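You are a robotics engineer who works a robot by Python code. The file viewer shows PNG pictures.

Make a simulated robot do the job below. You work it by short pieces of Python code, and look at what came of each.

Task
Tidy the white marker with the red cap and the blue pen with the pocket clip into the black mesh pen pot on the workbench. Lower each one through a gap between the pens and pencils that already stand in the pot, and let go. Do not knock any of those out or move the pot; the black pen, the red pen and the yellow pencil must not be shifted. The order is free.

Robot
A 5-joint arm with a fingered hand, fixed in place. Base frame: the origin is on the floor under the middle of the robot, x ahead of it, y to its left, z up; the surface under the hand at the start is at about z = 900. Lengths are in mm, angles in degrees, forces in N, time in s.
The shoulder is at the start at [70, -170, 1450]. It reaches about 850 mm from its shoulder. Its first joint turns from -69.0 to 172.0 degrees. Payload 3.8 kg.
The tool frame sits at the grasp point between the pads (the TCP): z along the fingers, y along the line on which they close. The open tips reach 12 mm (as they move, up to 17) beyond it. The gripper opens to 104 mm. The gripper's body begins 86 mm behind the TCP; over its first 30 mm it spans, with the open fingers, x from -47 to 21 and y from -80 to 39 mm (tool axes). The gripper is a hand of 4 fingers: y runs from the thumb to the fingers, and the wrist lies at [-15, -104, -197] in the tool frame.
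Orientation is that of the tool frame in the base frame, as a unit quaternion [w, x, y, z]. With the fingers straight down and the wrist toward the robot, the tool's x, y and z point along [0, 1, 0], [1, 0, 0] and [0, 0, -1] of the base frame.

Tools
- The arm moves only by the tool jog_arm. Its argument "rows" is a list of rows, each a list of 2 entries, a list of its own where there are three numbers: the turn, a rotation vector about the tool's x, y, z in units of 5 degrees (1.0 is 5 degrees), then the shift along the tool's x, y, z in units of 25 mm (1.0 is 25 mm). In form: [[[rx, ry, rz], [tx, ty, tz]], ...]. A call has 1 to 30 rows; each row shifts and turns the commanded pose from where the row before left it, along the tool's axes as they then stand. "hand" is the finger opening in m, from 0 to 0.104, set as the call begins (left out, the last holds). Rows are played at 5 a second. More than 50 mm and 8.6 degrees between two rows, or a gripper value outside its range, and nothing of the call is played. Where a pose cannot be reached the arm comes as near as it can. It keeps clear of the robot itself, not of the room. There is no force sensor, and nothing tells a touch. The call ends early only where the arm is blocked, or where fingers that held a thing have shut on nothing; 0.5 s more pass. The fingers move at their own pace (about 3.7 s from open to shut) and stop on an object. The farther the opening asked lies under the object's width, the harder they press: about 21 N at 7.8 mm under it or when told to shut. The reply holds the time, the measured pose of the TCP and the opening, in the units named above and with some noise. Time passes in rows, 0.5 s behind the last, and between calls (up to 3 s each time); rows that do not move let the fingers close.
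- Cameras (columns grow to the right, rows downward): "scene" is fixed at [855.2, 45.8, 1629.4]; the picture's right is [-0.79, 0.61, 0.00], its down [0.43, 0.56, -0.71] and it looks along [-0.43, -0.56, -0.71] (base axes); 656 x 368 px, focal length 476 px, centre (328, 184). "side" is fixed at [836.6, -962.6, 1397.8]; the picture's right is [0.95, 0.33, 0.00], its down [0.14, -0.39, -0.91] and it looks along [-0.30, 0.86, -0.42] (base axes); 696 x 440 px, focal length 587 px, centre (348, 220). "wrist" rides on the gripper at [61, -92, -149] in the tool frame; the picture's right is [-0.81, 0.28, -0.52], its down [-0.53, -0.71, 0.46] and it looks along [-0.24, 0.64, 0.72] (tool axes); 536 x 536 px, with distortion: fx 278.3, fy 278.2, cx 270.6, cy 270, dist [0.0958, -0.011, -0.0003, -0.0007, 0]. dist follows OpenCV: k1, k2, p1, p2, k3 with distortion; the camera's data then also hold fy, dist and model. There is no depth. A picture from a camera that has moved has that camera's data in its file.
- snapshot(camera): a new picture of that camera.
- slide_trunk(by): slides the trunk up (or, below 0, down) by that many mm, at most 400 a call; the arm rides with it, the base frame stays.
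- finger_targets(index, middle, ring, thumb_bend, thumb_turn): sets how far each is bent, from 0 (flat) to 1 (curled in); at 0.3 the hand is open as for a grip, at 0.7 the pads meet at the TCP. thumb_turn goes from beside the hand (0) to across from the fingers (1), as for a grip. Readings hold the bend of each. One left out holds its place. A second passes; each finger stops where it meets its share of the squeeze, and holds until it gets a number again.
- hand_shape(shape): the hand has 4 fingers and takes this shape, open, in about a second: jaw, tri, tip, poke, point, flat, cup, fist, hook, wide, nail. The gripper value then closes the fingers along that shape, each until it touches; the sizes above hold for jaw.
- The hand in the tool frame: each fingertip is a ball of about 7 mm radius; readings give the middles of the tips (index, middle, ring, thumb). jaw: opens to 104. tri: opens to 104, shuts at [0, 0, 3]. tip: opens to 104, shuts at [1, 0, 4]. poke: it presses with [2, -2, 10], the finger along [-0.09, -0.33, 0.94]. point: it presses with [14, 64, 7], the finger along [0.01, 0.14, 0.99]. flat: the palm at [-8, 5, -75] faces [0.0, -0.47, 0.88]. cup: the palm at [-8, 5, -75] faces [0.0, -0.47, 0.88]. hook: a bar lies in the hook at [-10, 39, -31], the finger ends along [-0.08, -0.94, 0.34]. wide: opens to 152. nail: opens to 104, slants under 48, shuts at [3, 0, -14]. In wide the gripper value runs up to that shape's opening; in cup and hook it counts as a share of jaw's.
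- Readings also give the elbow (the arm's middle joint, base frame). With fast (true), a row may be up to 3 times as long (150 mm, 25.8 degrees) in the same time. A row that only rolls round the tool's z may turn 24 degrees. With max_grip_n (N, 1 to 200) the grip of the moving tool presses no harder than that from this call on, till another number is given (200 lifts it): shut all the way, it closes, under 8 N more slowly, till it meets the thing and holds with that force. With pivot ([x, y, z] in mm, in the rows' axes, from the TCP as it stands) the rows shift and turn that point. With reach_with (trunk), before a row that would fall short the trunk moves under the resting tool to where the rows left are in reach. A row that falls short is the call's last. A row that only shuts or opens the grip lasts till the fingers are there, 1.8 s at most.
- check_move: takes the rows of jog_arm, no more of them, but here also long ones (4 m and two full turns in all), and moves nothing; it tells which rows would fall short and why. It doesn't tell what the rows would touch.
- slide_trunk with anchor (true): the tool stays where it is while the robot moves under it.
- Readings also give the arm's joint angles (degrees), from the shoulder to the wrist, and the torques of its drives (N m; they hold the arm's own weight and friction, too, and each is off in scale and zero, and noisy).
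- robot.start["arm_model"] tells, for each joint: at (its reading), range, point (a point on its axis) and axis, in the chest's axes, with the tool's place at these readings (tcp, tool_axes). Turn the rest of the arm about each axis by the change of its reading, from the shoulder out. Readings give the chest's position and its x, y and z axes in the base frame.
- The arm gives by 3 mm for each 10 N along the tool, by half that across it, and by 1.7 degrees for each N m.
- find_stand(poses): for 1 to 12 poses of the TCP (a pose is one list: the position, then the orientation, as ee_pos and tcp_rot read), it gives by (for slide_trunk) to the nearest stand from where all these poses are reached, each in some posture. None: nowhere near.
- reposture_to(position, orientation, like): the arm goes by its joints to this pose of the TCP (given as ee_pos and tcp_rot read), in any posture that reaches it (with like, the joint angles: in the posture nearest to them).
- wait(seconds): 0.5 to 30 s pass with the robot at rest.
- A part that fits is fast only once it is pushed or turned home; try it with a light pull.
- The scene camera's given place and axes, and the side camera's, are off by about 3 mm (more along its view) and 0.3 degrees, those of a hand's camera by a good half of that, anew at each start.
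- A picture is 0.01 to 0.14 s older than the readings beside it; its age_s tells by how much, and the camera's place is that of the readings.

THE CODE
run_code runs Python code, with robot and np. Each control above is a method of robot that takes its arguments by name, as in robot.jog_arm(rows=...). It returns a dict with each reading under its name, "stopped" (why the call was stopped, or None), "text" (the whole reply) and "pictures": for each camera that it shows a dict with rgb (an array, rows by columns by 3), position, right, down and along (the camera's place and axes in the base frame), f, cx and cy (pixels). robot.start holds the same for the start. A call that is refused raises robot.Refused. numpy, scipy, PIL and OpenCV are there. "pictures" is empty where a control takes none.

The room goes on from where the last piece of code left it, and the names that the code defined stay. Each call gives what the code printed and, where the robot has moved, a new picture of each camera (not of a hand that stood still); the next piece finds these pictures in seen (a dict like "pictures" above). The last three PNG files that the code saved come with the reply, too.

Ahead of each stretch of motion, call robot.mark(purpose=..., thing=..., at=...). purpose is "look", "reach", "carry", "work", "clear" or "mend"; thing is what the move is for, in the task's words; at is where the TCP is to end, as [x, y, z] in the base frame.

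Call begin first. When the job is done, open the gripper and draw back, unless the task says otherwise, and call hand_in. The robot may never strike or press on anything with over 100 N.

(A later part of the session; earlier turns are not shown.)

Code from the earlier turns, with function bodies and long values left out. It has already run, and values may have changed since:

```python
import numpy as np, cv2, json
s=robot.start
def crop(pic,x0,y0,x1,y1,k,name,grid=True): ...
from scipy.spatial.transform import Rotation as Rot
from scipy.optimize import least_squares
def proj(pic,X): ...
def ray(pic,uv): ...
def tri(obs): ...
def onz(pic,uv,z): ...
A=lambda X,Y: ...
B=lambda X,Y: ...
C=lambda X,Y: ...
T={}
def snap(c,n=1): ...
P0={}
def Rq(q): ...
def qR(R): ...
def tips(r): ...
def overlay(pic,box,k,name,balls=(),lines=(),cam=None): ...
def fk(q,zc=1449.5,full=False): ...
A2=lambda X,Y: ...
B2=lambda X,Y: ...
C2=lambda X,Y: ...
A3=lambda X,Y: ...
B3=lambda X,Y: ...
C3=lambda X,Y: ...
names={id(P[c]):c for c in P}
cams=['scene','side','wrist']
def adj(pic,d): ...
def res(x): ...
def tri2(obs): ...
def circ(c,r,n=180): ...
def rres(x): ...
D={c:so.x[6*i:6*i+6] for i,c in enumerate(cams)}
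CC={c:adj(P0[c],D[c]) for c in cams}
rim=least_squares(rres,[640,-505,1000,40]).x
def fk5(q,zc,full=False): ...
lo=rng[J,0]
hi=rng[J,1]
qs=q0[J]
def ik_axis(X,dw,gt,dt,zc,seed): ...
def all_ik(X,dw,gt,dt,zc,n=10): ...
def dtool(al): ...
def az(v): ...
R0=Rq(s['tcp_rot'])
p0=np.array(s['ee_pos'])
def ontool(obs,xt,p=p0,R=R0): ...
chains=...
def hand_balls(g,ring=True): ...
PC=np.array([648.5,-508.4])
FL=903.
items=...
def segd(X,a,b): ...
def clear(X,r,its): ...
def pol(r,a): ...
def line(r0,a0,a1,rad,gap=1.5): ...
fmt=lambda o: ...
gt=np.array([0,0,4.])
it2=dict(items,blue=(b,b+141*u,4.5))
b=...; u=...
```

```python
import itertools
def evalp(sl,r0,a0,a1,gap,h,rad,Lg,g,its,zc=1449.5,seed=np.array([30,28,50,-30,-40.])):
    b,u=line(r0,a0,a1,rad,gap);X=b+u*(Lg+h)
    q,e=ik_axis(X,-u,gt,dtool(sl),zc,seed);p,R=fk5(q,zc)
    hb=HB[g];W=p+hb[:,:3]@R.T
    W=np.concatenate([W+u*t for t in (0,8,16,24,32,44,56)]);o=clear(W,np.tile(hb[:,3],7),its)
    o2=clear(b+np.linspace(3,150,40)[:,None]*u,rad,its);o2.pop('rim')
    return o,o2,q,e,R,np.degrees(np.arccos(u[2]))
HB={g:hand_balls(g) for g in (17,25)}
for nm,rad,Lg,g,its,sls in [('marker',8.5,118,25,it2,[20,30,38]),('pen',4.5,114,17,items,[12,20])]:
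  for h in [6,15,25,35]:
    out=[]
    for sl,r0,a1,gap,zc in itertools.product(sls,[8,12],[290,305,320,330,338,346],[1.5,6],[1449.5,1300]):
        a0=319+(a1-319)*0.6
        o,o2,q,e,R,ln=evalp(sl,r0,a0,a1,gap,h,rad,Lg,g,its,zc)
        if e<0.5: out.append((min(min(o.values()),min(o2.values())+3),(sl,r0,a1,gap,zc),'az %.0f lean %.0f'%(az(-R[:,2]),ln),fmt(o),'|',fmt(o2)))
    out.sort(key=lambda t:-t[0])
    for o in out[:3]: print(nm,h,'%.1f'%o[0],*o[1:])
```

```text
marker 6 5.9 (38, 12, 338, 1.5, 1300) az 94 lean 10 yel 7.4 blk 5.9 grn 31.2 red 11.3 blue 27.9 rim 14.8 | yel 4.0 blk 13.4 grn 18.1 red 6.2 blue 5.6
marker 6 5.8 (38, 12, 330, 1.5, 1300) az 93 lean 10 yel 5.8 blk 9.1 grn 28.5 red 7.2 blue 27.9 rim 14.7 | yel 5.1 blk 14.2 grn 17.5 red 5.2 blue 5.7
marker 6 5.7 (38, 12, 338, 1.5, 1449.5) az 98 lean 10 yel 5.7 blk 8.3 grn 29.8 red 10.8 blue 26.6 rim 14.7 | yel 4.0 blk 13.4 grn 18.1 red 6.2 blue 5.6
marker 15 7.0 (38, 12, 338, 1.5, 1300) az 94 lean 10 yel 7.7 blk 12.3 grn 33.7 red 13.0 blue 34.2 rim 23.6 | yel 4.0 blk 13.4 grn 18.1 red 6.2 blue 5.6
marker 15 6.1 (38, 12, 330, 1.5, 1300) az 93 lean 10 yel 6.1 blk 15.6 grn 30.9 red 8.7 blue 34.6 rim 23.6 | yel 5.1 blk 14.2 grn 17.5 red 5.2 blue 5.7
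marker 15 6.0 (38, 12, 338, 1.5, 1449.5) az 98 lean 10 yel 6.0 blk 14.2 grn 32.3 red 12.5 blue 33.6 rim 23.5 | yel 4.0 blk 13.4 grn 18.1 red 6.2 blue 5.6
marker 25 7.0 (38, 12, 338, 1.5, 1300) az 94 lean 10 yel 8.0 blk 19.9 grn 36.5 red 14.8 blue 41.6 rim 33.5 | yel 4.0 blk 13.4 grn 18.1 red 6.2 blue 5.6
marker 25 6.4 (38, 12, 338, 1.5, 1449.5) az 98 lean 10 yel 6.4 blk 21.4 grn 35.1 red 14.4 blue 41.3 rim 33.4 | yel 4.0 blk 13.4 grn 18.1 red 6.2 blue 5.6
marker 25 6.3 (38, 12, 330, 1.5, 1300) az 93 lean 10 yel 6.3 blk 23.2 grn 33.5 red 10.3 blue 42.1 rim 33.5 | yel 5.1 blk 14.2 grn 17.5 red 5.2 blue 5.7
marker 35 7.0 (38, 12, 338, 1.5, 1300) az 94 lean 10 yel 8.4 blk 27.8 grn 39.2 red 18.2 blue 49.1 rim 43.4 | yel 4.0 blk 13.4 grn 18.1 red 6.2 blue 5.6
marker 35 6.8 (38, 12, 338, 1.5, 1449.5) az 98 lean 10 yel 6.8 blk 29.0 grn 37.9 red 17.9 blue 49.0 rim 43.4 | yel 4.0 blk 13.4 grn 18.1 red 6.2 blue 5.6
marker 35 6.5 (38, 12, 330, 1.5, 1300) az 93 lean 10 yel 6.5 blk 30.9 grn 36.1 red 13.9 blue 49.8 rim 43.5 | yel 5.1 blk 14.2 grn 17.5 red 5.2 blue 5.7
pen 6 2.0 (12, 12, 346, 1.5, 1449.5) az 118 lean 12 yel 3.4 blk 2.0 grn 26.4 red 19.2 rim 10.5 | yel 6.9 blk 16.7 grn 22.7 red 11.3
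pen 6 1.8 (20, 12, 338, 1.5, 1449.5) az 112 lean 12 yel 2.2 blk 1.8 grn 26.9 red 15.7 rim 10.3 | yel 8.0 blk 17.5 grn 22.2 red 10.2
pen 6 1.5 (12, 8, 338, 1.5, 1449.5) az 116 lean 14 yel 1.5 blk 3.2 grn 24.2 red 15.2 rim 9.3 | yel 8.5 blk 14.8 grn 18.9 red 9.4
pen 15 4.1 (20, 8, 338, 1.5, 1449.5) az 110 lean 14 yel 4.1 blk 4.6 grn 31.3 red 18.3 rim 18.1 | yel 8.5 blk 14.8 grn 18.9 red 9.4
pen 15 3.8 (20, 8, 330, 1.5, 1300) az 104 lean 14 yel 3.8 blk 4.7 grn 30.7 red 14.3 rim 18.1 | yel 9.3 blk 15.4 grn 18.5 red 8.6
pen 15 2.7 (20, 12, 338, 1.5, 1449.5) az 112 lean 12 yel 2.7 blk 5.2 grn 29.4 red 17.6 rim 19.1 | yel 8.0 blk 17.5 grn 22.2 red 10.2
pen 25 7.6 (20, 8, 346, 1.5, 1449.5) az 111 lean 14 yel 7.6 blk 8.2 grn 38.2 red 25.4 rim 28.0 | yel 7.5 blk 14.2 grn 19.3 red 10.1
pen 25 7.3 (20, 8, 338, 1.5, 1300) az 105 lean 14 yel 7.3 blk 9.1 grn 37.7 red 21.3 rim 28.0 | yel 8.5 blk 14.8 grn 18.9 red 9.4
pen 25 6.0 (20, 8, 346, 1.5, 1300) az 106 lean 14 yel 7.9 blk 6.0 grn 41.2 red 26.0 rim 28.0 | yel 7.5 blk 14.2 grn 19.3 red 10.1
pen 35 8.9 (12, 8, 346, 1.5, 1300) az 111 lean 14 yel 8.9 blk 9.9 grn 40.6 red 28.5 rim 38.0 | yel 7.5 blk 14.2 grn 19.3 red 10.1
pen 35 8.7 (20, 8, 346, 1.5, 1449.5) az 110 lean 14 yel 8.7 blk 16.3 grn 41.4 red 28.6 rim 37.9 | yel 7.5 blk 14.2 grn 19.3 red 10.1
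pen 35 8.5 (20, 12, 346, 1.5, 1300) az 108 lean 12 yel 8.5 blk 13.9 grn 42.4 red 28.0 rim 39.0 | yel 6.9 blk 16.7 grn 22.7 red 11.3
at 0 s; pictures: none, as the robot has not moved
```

```python
SL=18
PEN=np.array([636.5,-356.4,980.3])
qg,e=ik_axis(PEN,np.array([1,0,0.]),gt,dtool(SL),1449.5,np.array([33,16,60,-78,92.]))
pg,Rg=fk5(qg,1449.5);print(qg,e,pg,Rg)
def rows_between(poses,p,R):
    rows=[]
    for p2,R2 in poses:
        rv=np.degrees(Rot.from_matrix(R.T@R2).as_rotvec());t=R.T@(p2-p)
        rows.append([(rv/5).tolist(),(t/25).tolist()]);p,R=p2,R2
    return rows
for off in [(-15,-12,50),(-25,-15,90),(-40,-15,120)]:
    qp,e=ik_axis(PEN+off,np.array([1,0,0.]),gt,dtool(SL),1449.5,qg);pp_,Rp=fk5(qp,1449.5)
    print(off,qp,e)
    for t in np.linspace(0,1,11):
        p,R,jp=fk5(qs*(1-t)+qp*t,1449.5,True);hb=hand_balls(104);W=p+hb[:,:3]@R.T
        print('  ',p.round(0),'dev %.0f'%segd(p[None],p0,pp_)[0],'elbow',jp[2].round(0),'minz %.0f'%(W[:,2]-hb[:,3]).min(),'%.0f'%min(clear(W,hb[:,3],items).values()))
r=robot.check_move(rows=rows_between([(pp_,Rp),(pg,Rg)],p0,R0));print(r['text'])
print(robot.find_stand(poses=[[*map(float,pp_),*qR(Rp)],[*map(float,pg),*qR(Rg)]])['text'])
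```

```text
[ 35.02  17.7   57.61 -76.83  90.69] 9.691809638680404e-12 [ 635.26 -357.77  983.85] [[ 0.95  0.    0.31]
 [-0.11 -0.93  0.34]
 [ 0.29 -0.36 -0.89]]
(-15, -12, 50) [ 32.47  20.21  71.04 -87.34  90.03] 1.8601849253580018e-13
   [ 559. -453. 1153.] dev 0 elbow [ 261. -431. 1556.] minz 1142 78
   [ 573. -533. 1203.] dev 94 elbow [ 205. -467. 1545.] minz 1179 132
   [ 563. -608. 1236.] dev 175 elbow [ 155. -493. 1516.] minz 1201 164
   [ 538. -670. 1247.] dev 236 elbow [ 115. -506. 1471.] minz 1205 198
   [ 508. -711. 1231.] dev 273 elbow [  90. -508. 1416.] minz 1188 217
   [ 486. -727. 1192.] dev 285 elbow [  84. -497. 1357.] minz 1152 212
   [ 480. -712. 1139.] dev 270 elbow [  96. -474. 1300.] minz 1105 182
   [ 494. -666. 1084.] dev 232 elbow [ 124. -440. 1250.] minz 1060 129
   [ 528. -590. 1042.] dev 178 elbow [ 166. -397. 1215.] minz 1027 67
   [ 574. -489. 1023.] dev 105 elbow [ 215. -345. 1196.] minz 998 36
   [ 620. -370. 1034.] dev 0 elbow [ 267. -287. 1197.] minz 1000 41
(-25, -15, 90) [ 32.16  21.73  79.24 -94.95  89.33] 5.299119264413102e-13
   [ 559. -453. 1153.] dev 0 elbow [ 261. -431. 1556.] minz 1142 78
   [ 573. -529. 1201.] dev 90 elbow [ 206. -467. 1545.] minz 1177 130
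   [ 564. -599. 1235.] dev 166 elbow [ 156. -492. 1517.] minz 1200 159
   [ 541. -657. 1247.] dev 224 elbow [ 116. -506. 1474.] minz 1205 190
   [ 514. -695. 1235.] dev 258 elbow [  92. -508. 1420.] minz 1191 206
   [ 493. -709. 1202.] dev 268 elbow [  84. -498. 1361.] minz 1161 200
   [ 487. -695. 1156.] dev 251 elbow [  95. -477. 1304.] minz 1122 170
   [ 500. -651. 1109.] dev 210 elbow [ 123. -444. 1255.] minz 1084 118
   [ 529. -579. 1073.] dev 151 elbow [ 164. -402. 1219.] minz 1059 62
   [ 570. -484. 1060.] dev 88 elbow [ 212. -352. 1199.] minz 1036 32
   [ 610. -372. 1074.] dev 0 elbow [ 263. -295. 1198.] minz 1041 49
(-40, -15, 120) [  31.23   23.06   86.78 -101.35   88.96] 3.441820388775475e-13
   [ 559. -453. 1153.] dev 0 elbow [ 261. -431. 1556.] minz 1142 78
   [ 572. -525. 1199.] dev 85 elbow [ 206. -467. 1546.] minz 1175 128
   [ 564. -591. 1232.] dev 158 elbow [ 157. -492. 1518.] minz 1197 154
   [ 544. -645. 1245.] dev 212 elbow [ 117. -506. 1475.] minz 1203 182
   [ 518. -680. 1236.] dev 244 elbow [  92. -508. 1423.] minz 1192 196
   [ 499. -692. 1208.] dev 251 elbow [  84. -499. 1365.] minz 1167 190
   [ 492. -677. 1168.] dev 233 elbow [  94. -479. 1308.] minz 1134 161
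   [ 501. -635. 1128.] dev 191 elbow [ 120. -447. 1259.] minz 1102 113
   [ 527. -567. 1098.] dev 129 elbow [ 160. -407. 1222.] minz 1083 68
   [ 561. -477. 1088.] dev 68 elbow [ 207. -358. 1201.] minz 1066 35
   [ 595. -372. 1104.] dev 0 elbow [ 258. -302. 1198.] minz 1073 70
would fall short: row 1, 2 (row 1: the arm can't take that pose from this posture; short by 97.0 mm and 91.0 degrees; another posture of the arm reaches the last pose; with reach_with the robot looks for a place from which the rows are in reach)
fingertips at the last pose, as now bent (base frame): [[642.0, -411.0, 962.0], [627.0, -410.0, 956.0], [609.0, -409.0, 954.0], [636.0, -302.0, 1003.0]]
by: 0.0
at 0 s; pictures: scene, wrist, side
```

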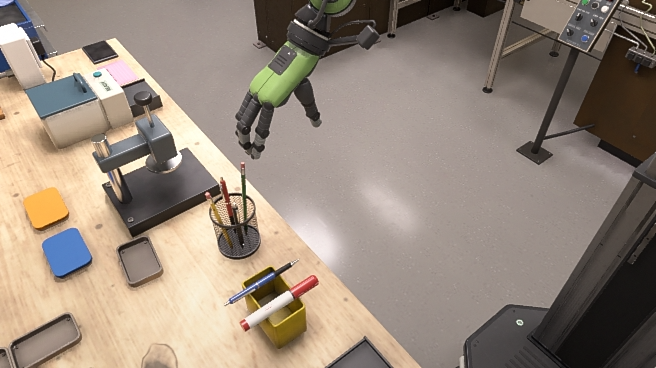

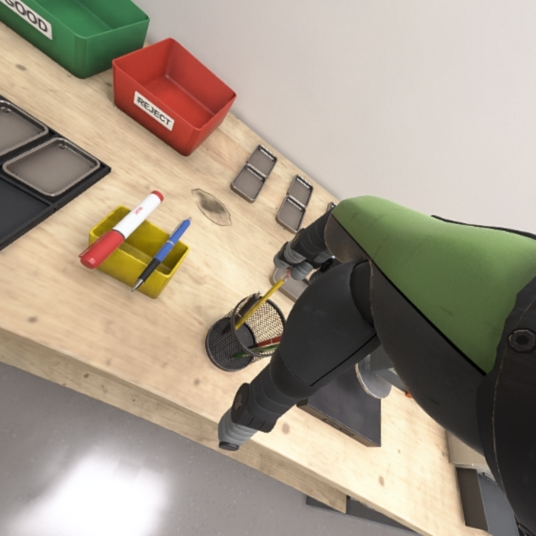

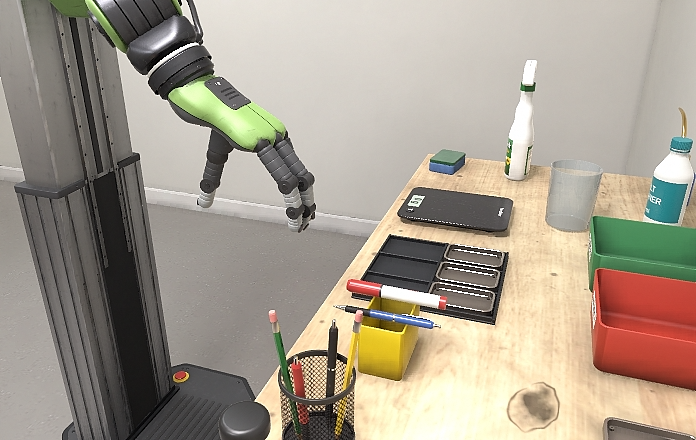

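```python
HB[104]=hand_balls(104);HB[60]=hand_balls(60)
def opt_path(qa,qb,N,wp=0.3,wr=1.0,extra=None,zc=1449.5,nb=4):
    ts=np.linspace(0,1,N+1);Bm=np.stack([np.sin(np.pi*(k+1)*ts) for k in range(nb)],1)
    def Q(x): return qa+ts[:,None]*(qb-qa)+Bm@x.reshape(nb,5)
    def f(x):
        q=Q(x);F=[fk5(a,zc) for a in q];p=np.array([a[0] for a in F]);R=np.array([a[1] for a in F])
        dr=np.degrees(Rot.from_matrix(np.einsum('nji,njk->nik',R[:-1],R[1:])).as_rotvec())
        r=[np.diff(q,axis=0).ravel(),wp*np.diff(p,axis=0).ravel(),wr*dr.ravel(),3*np.maximum(q-hi+5,0).ravel(),3*np.maximum(lo+5-q,0).ravel()]
        if extra: r.append(extra(q,p,R))
        return np.concatenate(r)
    return Q(least_squares(f,np.zeros(nb*5),max_nfev=40).x)
def signed(q,zc=1449.5):
    p,R,jp=fk5(q,zc,True);l=jp[3]-jp[1];l/=np.linalg.norm(l);h=R@np.array([0,.602,.798]);e=jp[2]-jp[1];e-=l*(e@l);e/=np.linalg.norm(e)
    return np.degrees(np.arctan2(-h@e,h@l)),np.degrees(np.arctan2(e@np.cross(l,[0,0,1.]),-e[2]))
qp,e=ik_axis(PEN+(-16,-12,55),np.array([1,0,0.]),gt,dtool(SL),1449.5,qg)
def show(Q,g=104):
    pr=None
    for q in Q:
        p,R,jp=fk5(q,1449.5,True);hb=HB[g];W=p+hb[:,:3]@R.T
        st='' if pr is None else 'step %.0f mm %.1f deg'%(np.linalg.norm(p-pr[0]),np.degrees(Rot.from_matrix(pr[1].T@R).magnitude()))
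        print(q.round(0),p.round(0),'sg %.0f sw %.0f'%signed(q),'clr %.0f'%min(clear(W,hb[:,3],items).values()),st);pr=(p,R)
for wp,wr in [(0.3,0.3),(0.3,1.0)]:
    Q=opt_path(qs,qp,24,wp,wr);show(Q)
    r=robot.check_move(rows=rows_between([fk5(q,1449.5) for q in Q[1:]],*fk5(qs,1449.5)));print(r['text'])
print({k:v for k,v in r.items() if k!='pictures'})
```

```text
[-53. 129.  86.   4. 129.] [ 559. -453. 1153.] sg 51 sw 152 clr 78 
[-50. 124.  89.   1. 128.] [ 548. -460. 1156.] sg 50 sw 147 clr 78 step 13 mm 5.0 deg
[-46. 119.  92.  -2. 126.] [ 539. -464. 1158.] sg 49 sw 142 clr 81 step 10 mm 5.1 deg
[-43. 113.  95.  -4. 125.] [ 532. -465. 1160.] sg 48 sw 136 clr 84 step 8 mm 5.4 deg
[-40. 107.  97.  -7. 123.] [ 526. -466. 1161.] sg 47 sw 130 clr 88 step 6 mm 5.7 deg
[-36. 101.  99. -10. 122.] [ 522. -467. 1160.] sg 45 sw 124 clr 90 step 4 mm 5.9 deg
[-33.  94. 100. -13. 120.] [ 520. -468. 1159.] sg 43 sw 117 clr 91 step 3 mm 6.1 deg
[-29.  87. 102. -16. 118.] [ 520. -468. 1156.] sg 40 sw 110 clr 90 step 3 mm 6.2 deg
[-26.  81. 102. -20. 116.] [ 521. -467. 1152.] sg 37 sw 103 clr 87 step 4 mm 6.1 deg
[-22.  74. 103. -23. 114.] [ 524. -467. 1146.] sg 34 sw 96 clr 82 step 6 mm 6.0 deg
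[-19.  68. 103. -26. 112.] [ 528. -465. 1140.] sg 31 sw 88 clr 75 step 8 mm 5.7 deg
[-15.  63. 103. -30. 111.] [ 534. -463. 1132.] sg 27 sw 81 clr 67 step 9 mm 5.3 deg
[-12.  57. 103. -34. 109.] [ 540. -460. 1125.] sg 23 sw 74 clr 58 step 11 mm 5.0 deg
[ -9.  52. 102. -38. 107.] [ 548. -456. 1117.] sg 18 sw 67 clr 48 step 11 mm 4.8 deg
[ -5.  48. 101. -43. 105.] [ 556. -452. 1109.] sg 14 sw 61 clr 38 step 12 mm 4.6 deg
[ -1.  44. 100. -47. 103.] [ 565. -447. 1101.] sg 8 sw 55 clr 28 step 13 mm 4.5 deg
[  2.  40.  98. -52. 102.] [ 573. -442. 1092.] sg 3 sw 49 clr 21 step 13 mm 4.5 deg
[  6.  36.  97. -57. 100.] [ 582. -435. 1084.] sg -3 sw 43 clr 19 step 14 mm 4.6 deg
[ 10.  33.  94. -62.  98.] [ 590. -428. 1075.] sg -9 sw 39 clr 20 step 14 mm 4.7 deg
[ 13.  30.  92. -66.  97.] [ 598. -420. 1067.] sg -16 sw 34 clr 25 step 14 mm 4.8 deg
[ 17.  28.  88. -71.  95.] [ 605. -411. 1059.] sg -22 sw 30 clr 25 step 14 mm 5.0 deg
[ 21.  26.  85. -76.  94.] [ 610. -402. 1052.] sg -29 sw 27 clr 23 step 13 mm 5.1 deg
[ 25.  24.  81. -80.  93.] [ 614. -392. 1046.] sg -36 sw 24 clr 27 step 12 mm 5.2 deg
[ 29.  22.  76. -84.  91.] [ 617. -382. 1041.] sg -42 sw 21 clr 33 step 12 mm 5.3 deg
[ 32.  20.  72. -88.  90.] [ 619. -370. 1039.] sg -49 sw 19 clr 42 step 13 mm 5.3 deg
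every row is in reach
fingertips at the last pose, as now bent (base frame): [[625.0, -425.0, 1020.0], [610.0, -424.0, 1014.0], [592.0, -423.0, 1012.0], [620.0, -313.0, 1056.0]]
[-53. 129.  86.   4. 129.] [ 559. -453. 1153.] sg 51 sw 152 clr 78 
[-50. 124.  89.   1. 128.] [ 548. -461. 1154.] sg 50 sw 147 clr 76 step 13 mm 4.8 deg
[-47. 119.  92.  -3. 126.] [ 538. -465. 1154.] sg 48 sw 142 clr 77 step 11 mm 4.8 deg
[-44. 113.  95.  -6. 124.] [ 529. -468. 1154.] sg 47 sw 137 clr 79 step 9 mm 4.9 deg
[-41. 108.  97.  -9. 122.] [ 522. -470. 1153.] sg 45 sw 131 clr 81 step 7 mm 5.1 deg
[-38. 102.  99. -12. 120.] [ 517. -471. 1151.] sg 43 sw 125 clr 84 step 6 mm 5.2 deg
[-35.  95. 101. -16. 118.] [ 513. -472. 1148.] sg 40 sw 119 clr 85 step 5 mm 5.3 deg
[-32.  89. 103. -19. 115.] [ 510. -473. 1143.] sg 38 sw 113 clr 85 step 5 mm 5.3 deg
[-28.  83. 104. -22. 113.] [ 509. -473. 1138.] sg 35 sw 106 clr 83 step 5 mm 5.3 deg
[-25.  77. 104. -26. 110.] [ 510. -472. 1132.] sg 32 sw 99 clr 79 step 6 mm 5.2 deg
[-22.  70. 105. -30. 108.] [ 512. -471. 1125.] sg 29 sw 92 clr 74 step 7 mm 5.0 deg
[-18.  65. 105. -33. 105.] [ 516. -468. 1118.] sg 25 sw 85 clr 68 step 9 mm 4.9 deg
[-15.  59. 104. -37. 103.] [ 522. -465. 1110.] sg 21 sw 78 clr 60 step 10 mm 4.7 deg
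[-11.  54. 104. -41. 101.] [ 529. -461. 1102.] sg 16 sw 71 clr 52 step 11 mm 4.6 deg
[ -8.  49. 103. -46.  99.] [ 537. -457. 1095.] sg 12 sw 64 clr 43 step 12 mm 4.5 deg
[ -4.  45. 102. -50.  97.] [ 546. -451. 1087.] sg 6 sw 57 clr 35 step 13 mm 4.5 deg
[  0.  41. 100. -55.  95.] [ 555. -445. 1079.] sg 1 sw 51 clr 27 step 14 mm 4.6 deg
[  4.  37.  98. -59.  94.] [ 565. -438. 1072.] sg -5 sw 45 clr 24 step 14 mm 4.7 deg
[  8.  34.  95. -64.  92.] [ 575. -430. 1065.] sg -11 sw 40 clr 26 step 15 mm 4.8 deg
[ 12.  31.  92. -68.  91.] [ 584. -422. 1058.] sg -17 sw 35 clr 28 step 15 mm 4.9 deg
[ 16.  28.  89. -73.  91.] [ 593. -413. 1052.] sg -24 sw 31 clr 32 step 14 mm 5.0 deg
[ 20.  26.  85. -77.  90.] [ 601. -403. 1046.] sg -30 sw 27 clr 29 step 13 mm 5.1 deg
[ 24.  24.  81. -81.  90.] [ 608. -393. 1042.] sg -36 sw 24 clr 31 step 13 mm 5.1 deg
[ 28.  22.  77. -85.  90.] [ 614. -382. 1040.] sg -43 sw 21 clr 34 step 13 mm 5.1 deg
[ 32.  20.  72. -88.  90.] [ 619. -370. 1039.] sg -49 sw 19 clr 42 step 14 mm 5.1 deg
every row is in reach
fingertips at the last pose, as now bent (base frame): [[626.0, -424.0, 1020.0], [610.0, -423.0, 1014.0], [592.0, -423.0, 1013.0], [620.0, -313.0, 1056.0]]
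{'stopped': None, 'text': 'every row is in reach\nfingertips at the last pose, as now bent (base frame): [[626.0, -424.0, 1020.0], [610.0, -423.0, 1014.0], [592.0, -423.0, 1013.0], [620.0, -313.0, 1056.0]]', 'every row is in reach': '', 'fingertips at the last pose, as now bent (base frame)': [[626.0, -424.0, 1020.0], [610.0, -423.0, 1014.0], [592.0, -423.0, 1013.0], [620.0, -313.0, 1056.0]]}
at 0 s; pictures: scene, wrist, side
```

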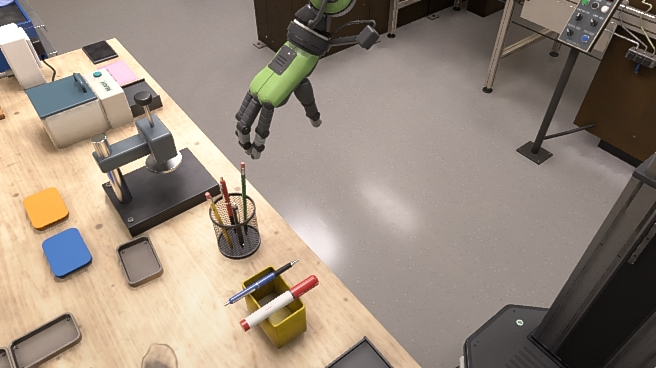

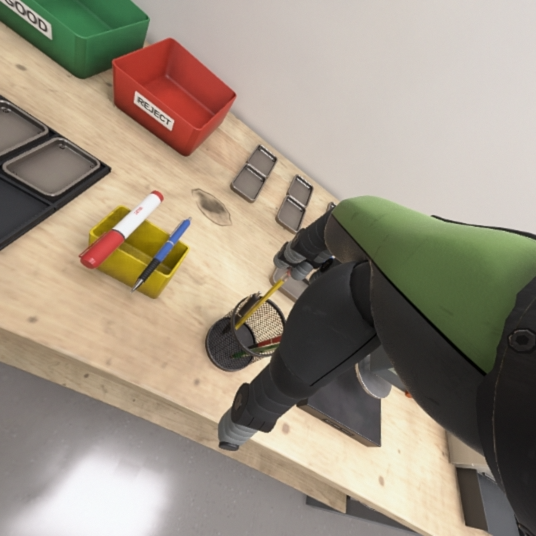

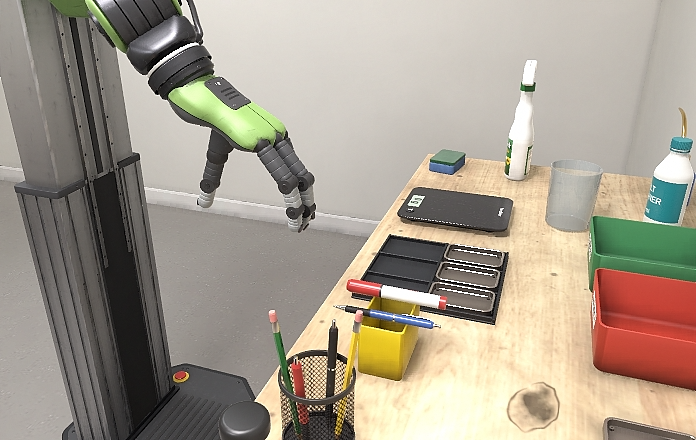

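```python
def keep(dmin,g=104,its=items):
    def ex(q,p,R):
        hb=HB[g][::3];return np.array([0.6*max(0,dmin-min(clear(a+hb[:,:3]@b.T,hb[:,3],its).values())) for a,b in zip(p,R)])
    return ex
qp,e=ik_axis(PEN-40*Rg[:,2],np.array([1,0,0.]),gt,dtool(SL),1449.5,qg)
Q=opt_path(qs,qp,24,0.3,0.6,keep(48,60));show(Q,60)
rows=rows_between([fk5(q,1449.5) for q in Q[1:]],*fk5(qs,1449.5))
ck=robot.check_move(rows=rows);print(ck['text'])
log=[]
if 'every row' in ck['text']:
    robot.mark(purpose='reach',thing='blue pen with the pocket clip',at=[float(v) for v in pg])
    r=robot.jog_arm(rows=rows,hand=0.026);print(r['text']);log.append(r)
    cmd=fk5(qp,1449.5);print(cmd)
```

```text
[-53. 129.  86.   4. 129.] [ 559. -453. 1153.] sg 51 sw 152 clr 75 
[-50. 124.  89.   1. 128.] [ 547. -460. 1155.] sg 50 sw 147 clr 76 step 13 mm 4.9 deg
[-47. 119.  92.  -2. 126.] [ 538. -463. 1156.] sg 49 sw 142 clr 80 step 10 mm 5.0 deg
[-43. 113.  95.  -4. 125.] [ 529. -464. 1156.] sg 48 sw 136 clr 84 step 8 mm 5.2 deg
[-40. 107.  97.  -7. 123.] [ 523. -465. 1156.] sg 46 sw 130 clr 87 step 7 mm 5.5 deg
[-37. 100.  99. -11. 121.] [ 518. -465. 1154.] sg 45 sw 124 clr 89 step 5 mm 5.7 deg
[-34.  94. 101. -14. 119.] [ 515. -465. 1151.] sg 42 sw 117 clr 90 step 4 mm 5.9 deg
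[-30.  87. 102. -17. 117.] [ 513. -465. 1147.] sg 40 sw 110 clr 89 step 4 mm 5.9 deg
[-27.  81. 103. -20. 115.] [ 513. -464. 1141.] sg 37 sw 103 clr 86 step 6 mm 5.8 deg
[-23.  74. 104. -24. 112.] [ 516. -462. 1135.] sg 34 sw 96 clr 82 step 7 mm 5.6 deg
[-20.  68. 104. -27. 110.] [ 519. -460. 1127.] sg 31 sw 89 clr 77 step 9 mm 5.3 deg
[-17.  62. 104. -31. 108.] [ 524. -457. 1119.] sg 27 sw 82 clr 71 step 10 mm 5.1 deg
[-14.  57. 104. -35. 106.] [ 530. -453. 1111.] sg 23 sw 75 clr 65 step 11 mm 4.8 deg
[-10.  52. 103. -39. 104.] [ 537. -449. 1102.] sg 19 sw 68 clr 58 step 12 mm 4.7 deg
[ -7.  47. 102. -43. 103.] [ 545. -443. 1094.] sg 14 sw 61 clr 53 step 13 mm 4.6 deg
[ -3.  43. 101. -47. 101.] [ 554. -437. 1085.] sg 9 sw 55 clr 48 step 14 mm 4.6 deg
[  0.  39.  99. -52.  99.] [ 562. -430. 1075.] sg 3 sw 49 clr 47 step 15 mm 4.7 deg
[  4.  35.  97. -57.  98.] [ 571. -422. 1066.] sg -3 sw 43 clr 49 step 15 mm 4.8 deg
[  8.  32.  95. -62.  96.] [ 580. -413. 1057.] sg -10 sw 38 clr 52 step 16 mm 4.9 deg
[ 12.  29.  92. -67.  95.] [ 589. -404. 1048.] sg -16 sw 33 clr 49 step 15 mm 5.0 deg
[ 16.  26.  88. -71.  94.] [ 597. -396. 1040.] sg -23 sw 29 clr 47 step 14 mm 5.0 deg
[ 20.  24.  84. -75.  93.] [ 605. -389. 1033.] sg -29 sw 26 clr 47 step 13 mm 4.9 deg
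[ 24.  22.  79. -78.  92.] [ 612. -383. 1027.] sg -35 sw 23 clr 46 step 11 mm 4.9 deg
[ 29.  21.  73. -81.  91.] [ 618. -378. 1022.] sg -41 sw 20 clr 47 step 9 mm 4.8 deg
[ 33.  20.  68. -84.  90.] [ 623. -371. 1019.] sg -47 sw 18 clr 48 step 8 mm 4.8 deg
every row is in reach
fingertips at the last pose, as now bent (base frame): [[629.0, -426.0, 1000.0], [613.0, -425.0, 994.0], [596.0, -424.0, 993.0], [623.0, -315.0, 1037.0]]
time_s: 5.5
ee_pos: [622.1, -371.7, 1020.1]
tcp_rot: [-0.161, 0.974, -0.026, 0.155]
finger_gap: 25.7
shape: jaw
bend: [0.6, 0.6, 0.6, 0.6, 1.0]
fingertips: [[5.6, 20.2, 3.9], [-10.9, 19.2, 4.7], [-26.5, 20.5, -0.4], [0.5, -21.4, 3.3]]
joint angles: [32.9, 19.9, 0.0, 67.8, 0.0, -84.6, 90.1]
joint torques: [15.18, 4.51, -0.09, 5.7, 0.02, 0.62, -0.14]
elbow: [268.3, -283.7, 1196.9]
joints allow a turn about the tool's z of: [40.0, 0.0]
trunk travel left (down, up): [-902.0, 38.0]
chest position: [-0.4, -0.4, 1448.4]
chest axes: [[1.0, 0.0, 0.0004], [0.0, 1.0, 0.0004], [-0.0004, -0.0004, 1.0]]
(array([ 622.9 , -371.34, 1019.38]), array([[ 0.95,  0.  ,  0.31],
       [-0.1 , -0.95,  0.3 ],
       [ 0.29, -0.32, -0.9 ]]))
at 5 s; pictures: scene, wrist, side
```

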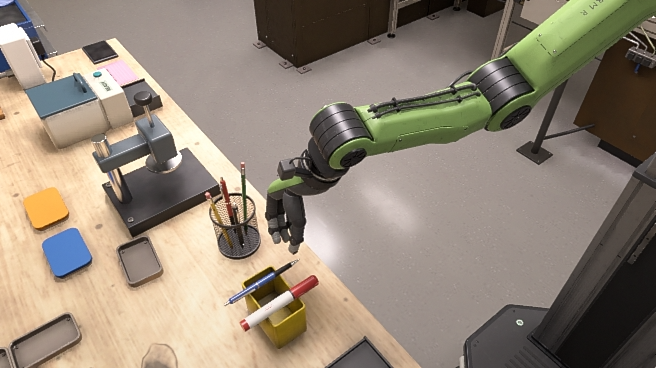

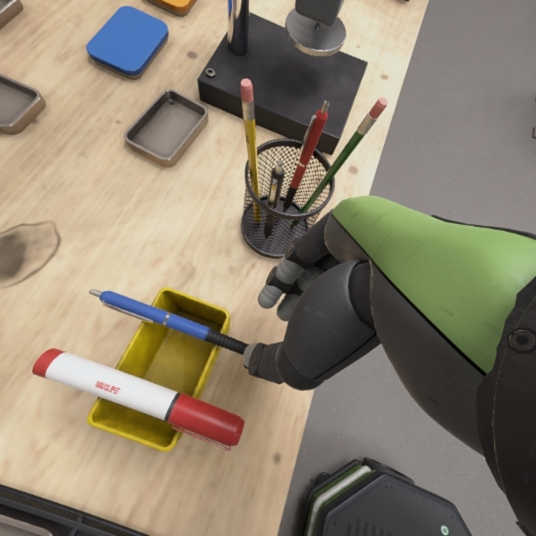

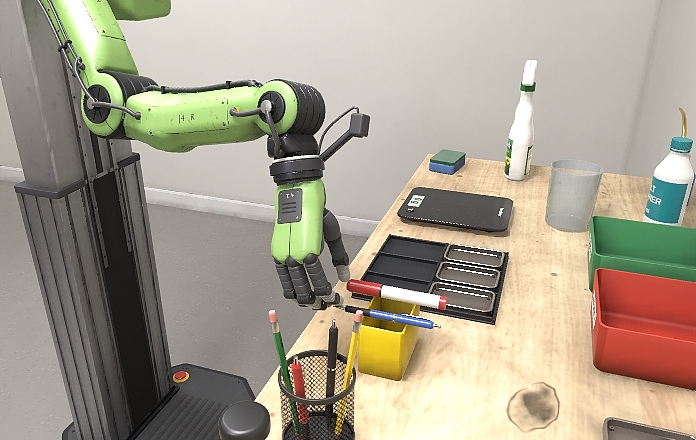

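```python
P1={c:snap(c,3)[0] for c in cams};r1=r
def cam(pic,c): return adj(pic,D[c])
tp1=tips(r1);print(tp1)
bl=[(t,7) for t in tp1]+[(T[k],1) for k in ['pen_tip','pen_btn','pen_ring','pen_blk','mk_cap','mk_mid','mk_end','box1','box2','box4','yel_top','grn_top','red_top','blk_top']]
overlay(P1['scene'],(235,165,345,305),7,'a.png',bl,[],cam(P1['scene'],'scene'))
overlay(P1['side'],(260,200,400,335),7,'b.png',bl,[],cam(P1['side'],'side'))
overlay(P1['wrist'],(20,70,400,460),3,'c.png',bl,[circ(rim[:3],rim[3])],cam(P1['wrist'],'wrist'))
```

```text
[[ 628.62 -390.2  1011.73]
 [ 613.18 -387.34 1006.49]
 [ 596.77 -388.56 1006.08]
 [ 623.62 -350.48 1024.17]]
at 5 s; pictures: a.png, b.png, c.png
```

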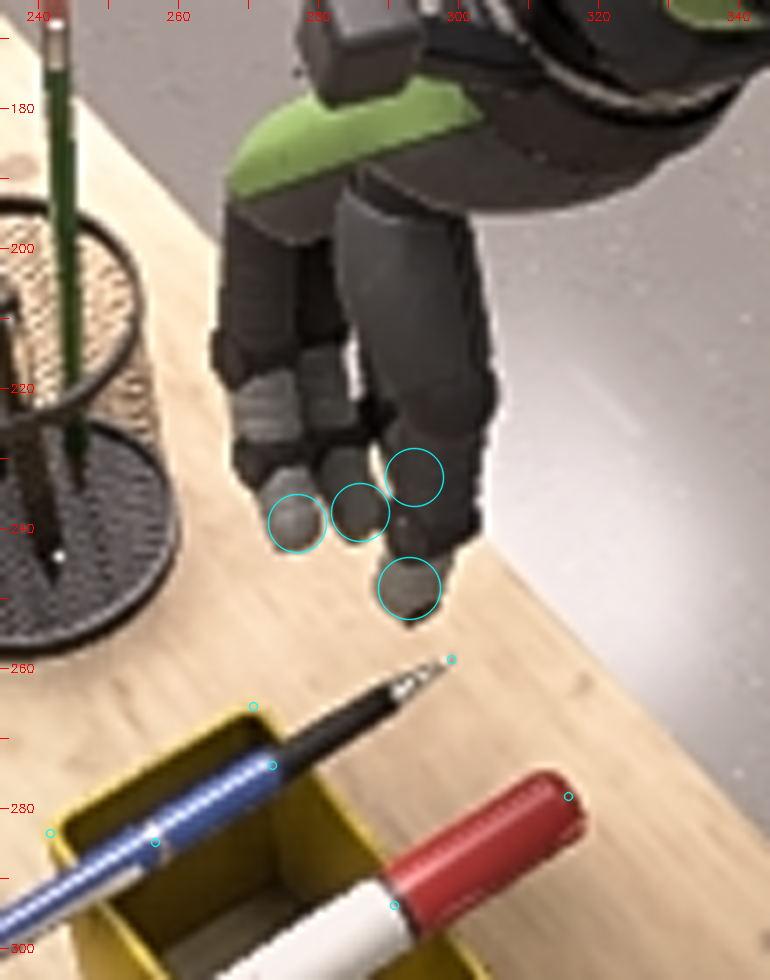

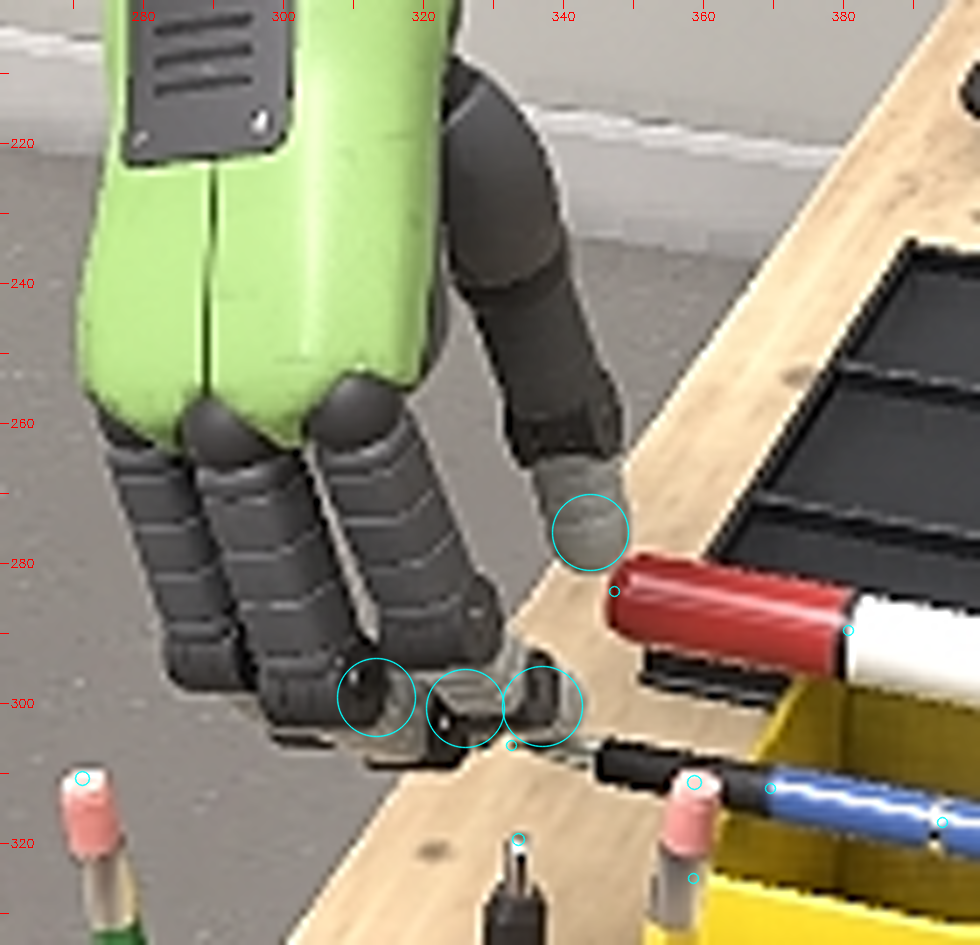

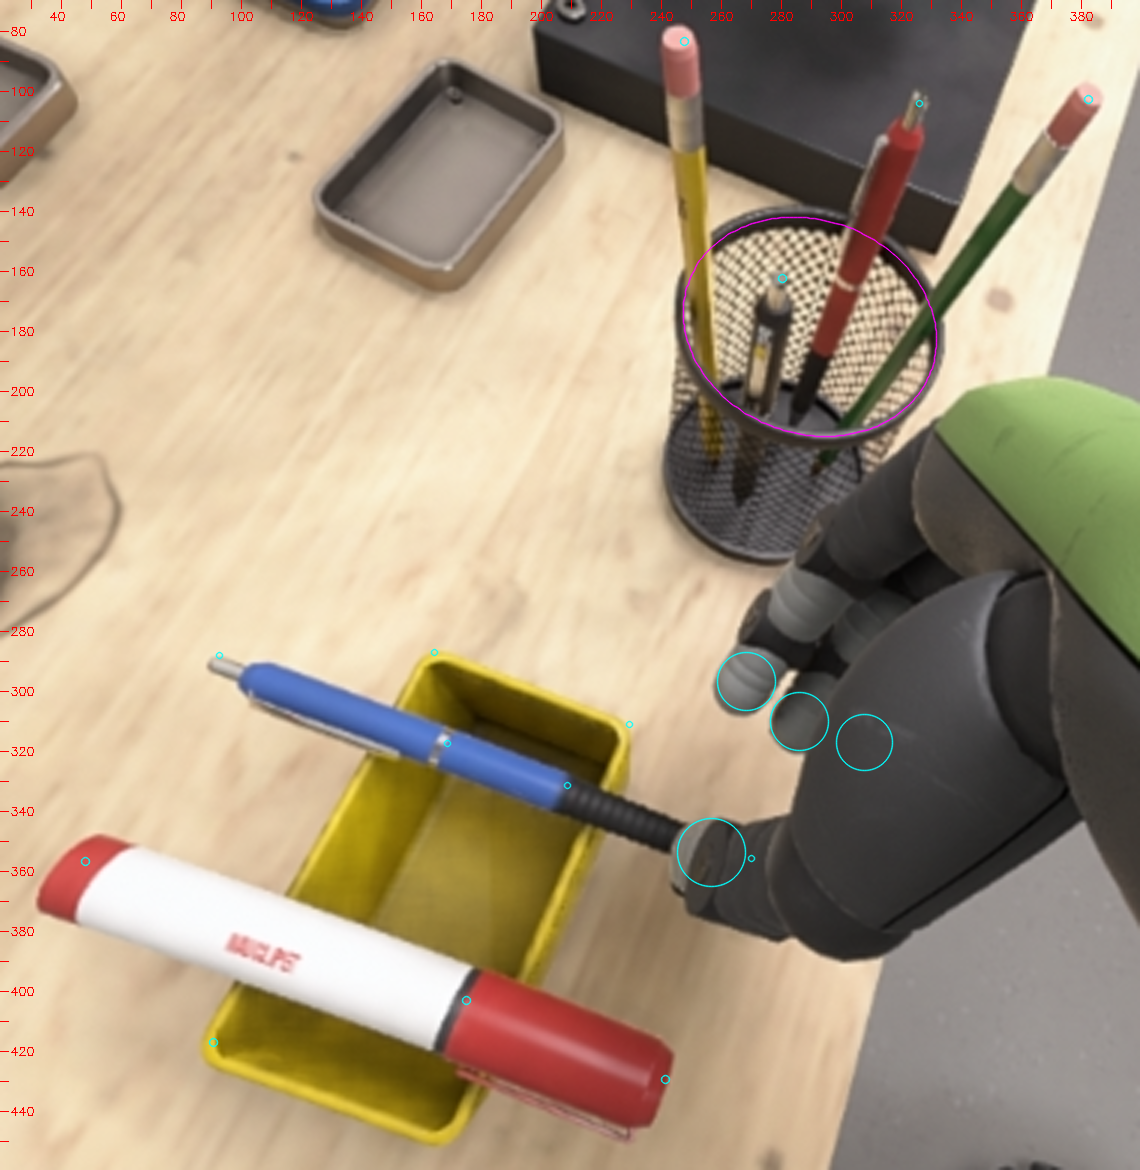

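```python
W1=cam(P1['wrist'],'wrist');w=lambda X,Y:np.array([20+X/3,70+Y/3])
print('wall',onz(W1,w(622,760),975.5),onz(W1,w(560,893),975.5),'blk',onz(W1,w(561,792),980.3),'btn',onz(W1,w(209,664),980.3),'cap',onz(W1,w(662,1083),984.5),'mkmid',onz(W1,w(462,1005),984.5))
OFF=np.array([-0.7,-0.55,0.65])
gt=np.array([0,-0.5,3.5])
PEN=np.array([636.5,-356.3,980.3])
qg,e=ik_axis(PEN-OFF,np.array([1,0,0.]),gt,dtool(SL),1449.5,qg);pg,Rg=fk5(qg,1449.5)
def go(Q,hand=None,check=True,**kw):
    global cmd,qc,r
    poses=[fk5(q,1449.5) for q in Q];rows=rows_between(poses,*cmd)
    if check:
        ck=robot.check_move(rows=rows)
        if 'every row' not in ck['text']: print('NOT RUN',ck['text']);return None
    if hand is not None: kw['hand']=hand
    r=robot.jog_arm(rows=rows,**kw);log.append(r);cmd=poses[-1];qc=Q[-1]
    Rm=Rq(r['tcp_rot'])
    print('stopped',r['stopped'],'pos',r['ee_pos'],'err',np.array(r['ee_pos'])-cmd[0]-OFF,'rot',np.degrees(Rot.from_matrix(Rm@cmd[1].T).as_rotvec()),'gap',r['finger_gap'],'chest',r['chest position'])
    print(r['fingertips'],r['bend'],r['joint angles'])
    return r
def lin(Xa,Xb,dw,g,dt,ts,seed):
    Q=[]
    for t in ts:
        seed,e=ik_axis(Xa+(Xb-Xa)*t-OFF,dw,g,dt,1449.5,seed);assert e<0.3;Q.append(seed)
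    return Q
Xa=cmd[0]+OFF+cmd[1]@gt
Q=lin(Xa,PEN,np.array([1,0,0.]),gt,dtool(SL),[.15,.35,.55,.73,.87,.96,1],qp)
go(Q);print(tips(r))
P2={c:snap(c,2)[0] for c in cams};r2=r
bl=[(t,7) for t in tips(r)]
overlay(P2['scene'],(245,205,335,305),9,'a.png',bl,[],cam(P2['scene'],'scene'))
overlay(P2['side'],(290,250,400,345),8,'b.png',bl,[],cam(P2['side'],'side'))
overlay(P2['wrist'],(170,230,350,400),5,'c.png',bl,[np.array([T['pen_tip'],T['pen_btn']])],cam(P2['wrist'],'wrist'))
```

```text
wall [ 650.92 -368.09  975.5 ] [ 652.04 -332.86  975.5 ] blk [ 661.6 -354.6  980.3] btn [ 752.72 -353.89  980.3 ] cap [ 613.63 -305.02  984.5 ] mkmid [ 661.48 -305.07  984.5 ]
stopped None pos [636.2, -356.6, 983.1] err [ 0.78  1.37 -0.12] rot [-0.16  0.05  0.2 ] gap 25.7 chest [-0.0, -0.6, 1448.9]
[[5.6, 20.2, 3.9], [-10.9, 19.2, 4.7], [-26.5, 20.5, -0.4], [0.5, -21.4, 3.3]] [0.6, 0.6, 0.6, 0.6, 1.0] [35.3, 17.6, 0.0, 57.3, 0.0, -76.7, 90.5]
[[ 642.79 -374.71  973.98]
 [ 627.33 -371.72  968.89]
 [ 610.92 -373.01  968.46]
 [ 637.63 -335.55  988.02]]
at 7 s; pictures: scene, wrist, side, a.png, b.png, c.png
```

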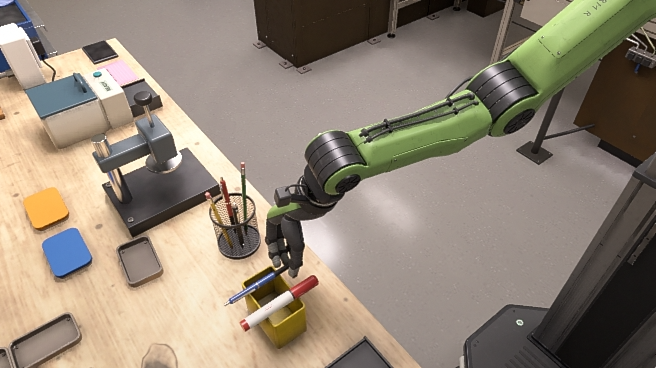

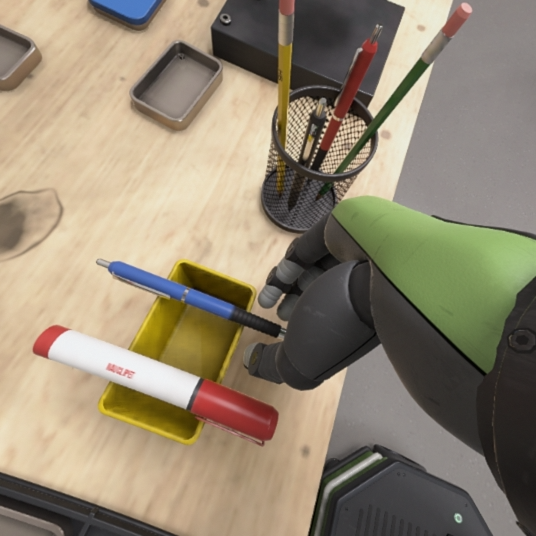

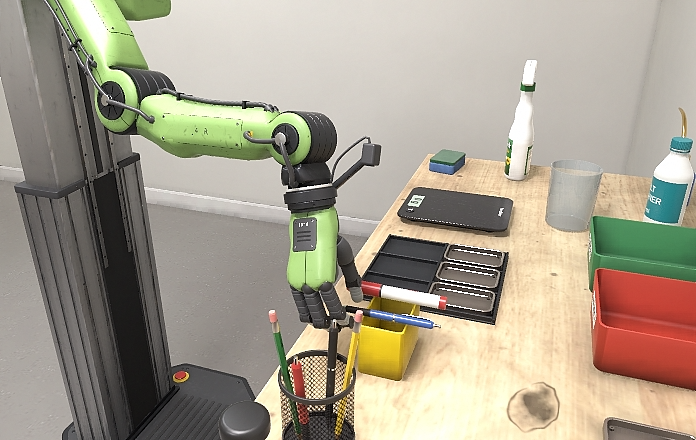

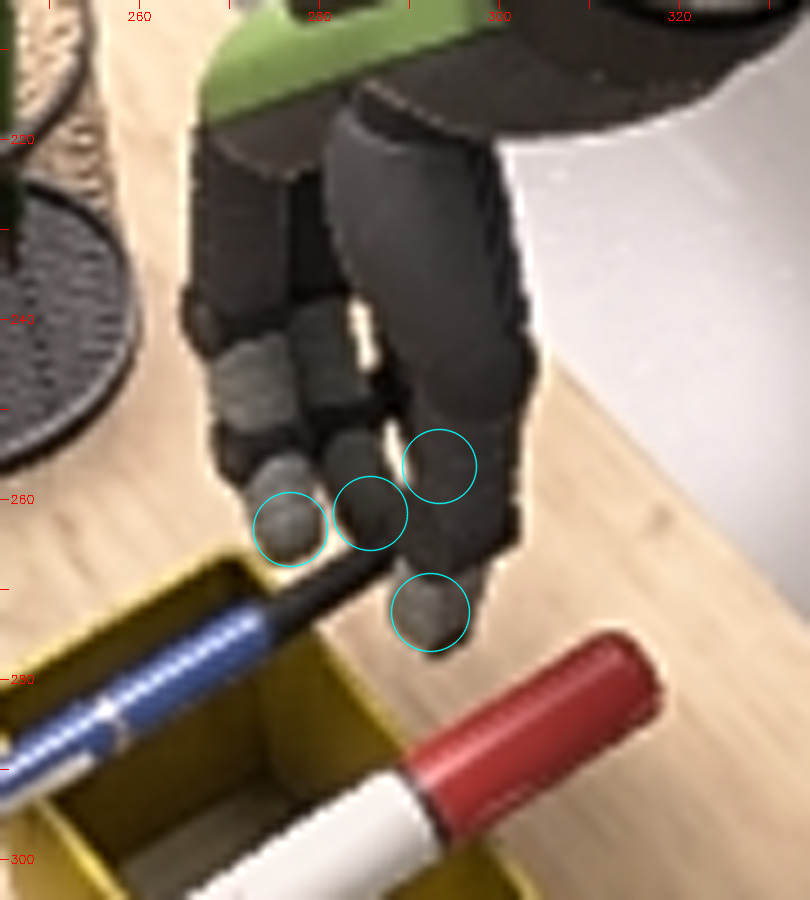

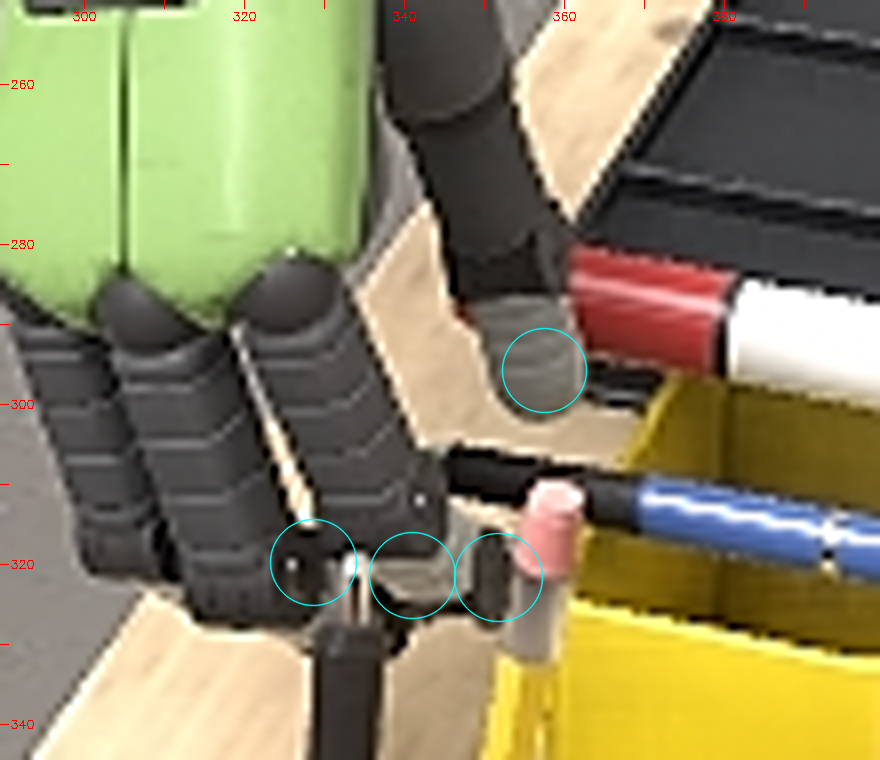

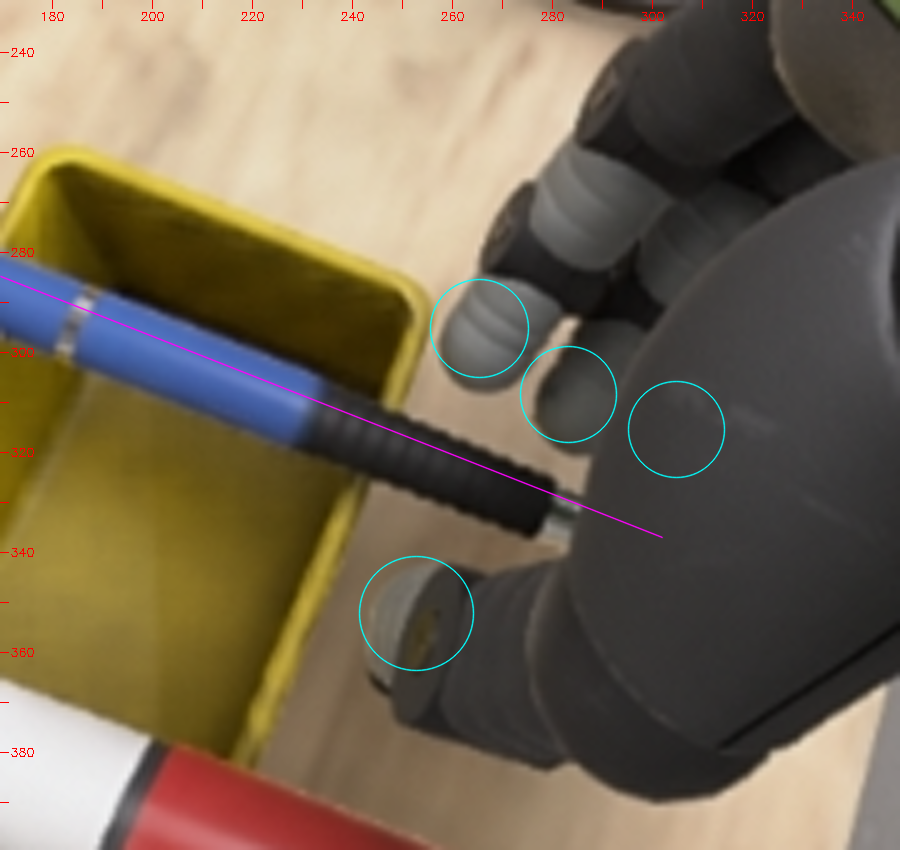

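```python
go([qc],hand=0.0,check=False,max_grip_n=8);print(r['text'])
P3={c:snap(c,2)[0] for c in cams}
bl=[(t,7) for t in tips(r)]
overlay(P3['scene'],(215,215,335,315),8,'a.png',bl,[],cam(P3['scene'],'scene'))
overlay(P3['side'],(300,250,450,345),6,'b.png',bl,[],cam(P3['side'],'side'))
overlay(P3['wrist'],(80,230,350,400),4,'c.png',[],[np.array([T['pen_tip'],T['pen_btn']])],cam(P2['wrist'],'wrist'))
```

```text
stopped None pos [636.2, -356.8, 983.3] err [0.78 1.17 0.08] rot [-0.16  0.05  0.2 ] gap 4.4 chest [-0.0, -0.6, 1448.9]
[[5.3, 9.4, 3.6], [-12.4, 8.3, 4.5], [-27.5, 3.2, 0.9], [0.2, -11.0, 2.4]] [0.68, 0.69, 0.71, 0.67, 1.0] [35.3, 17.6, 0.0, 57.3, 0.0, -76.7, 90.5]
time_s: 9.0
ee_pos: [636.2, -356.8, 983.3]
tcp_rot: [-0.181, 0.971, -0.027, 0.153]
finger_gap: 4.4
shape: jaw
bend: [0.68, 0.69, 0.71, 0.67, 1.0]
fingertips: [[5.3, 9.4, 3.6], [-12.4, 8.3, 4.5], [-27.5, 3.2, 0.9], [0.2, -11.0, 2.4]]
joint angles: [35.3, 17.6, 0.0, 57.3, 0.0, -76.7, 90.5]
joint torques: [15.81, 3.99, -0.17, 5.52, 0.01, 0.52, -0.1]
elbow: [281.0, -272.8, 1201.5]
joints allow a turn about the tool's z of: [30.0, 0.0]
trunk travel left (down, up): [-902.0, 38.0]
chest position: [-0.0, -0.6, 1448.9]
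chest axes: [[1.0, 0.0, 0.0], [0.0, 1.0, 0.0002], [0.0, -0.0002, 1.0]]
at 9 s; pictures: scene, wrist, side, a.png, b.png, c.png
```

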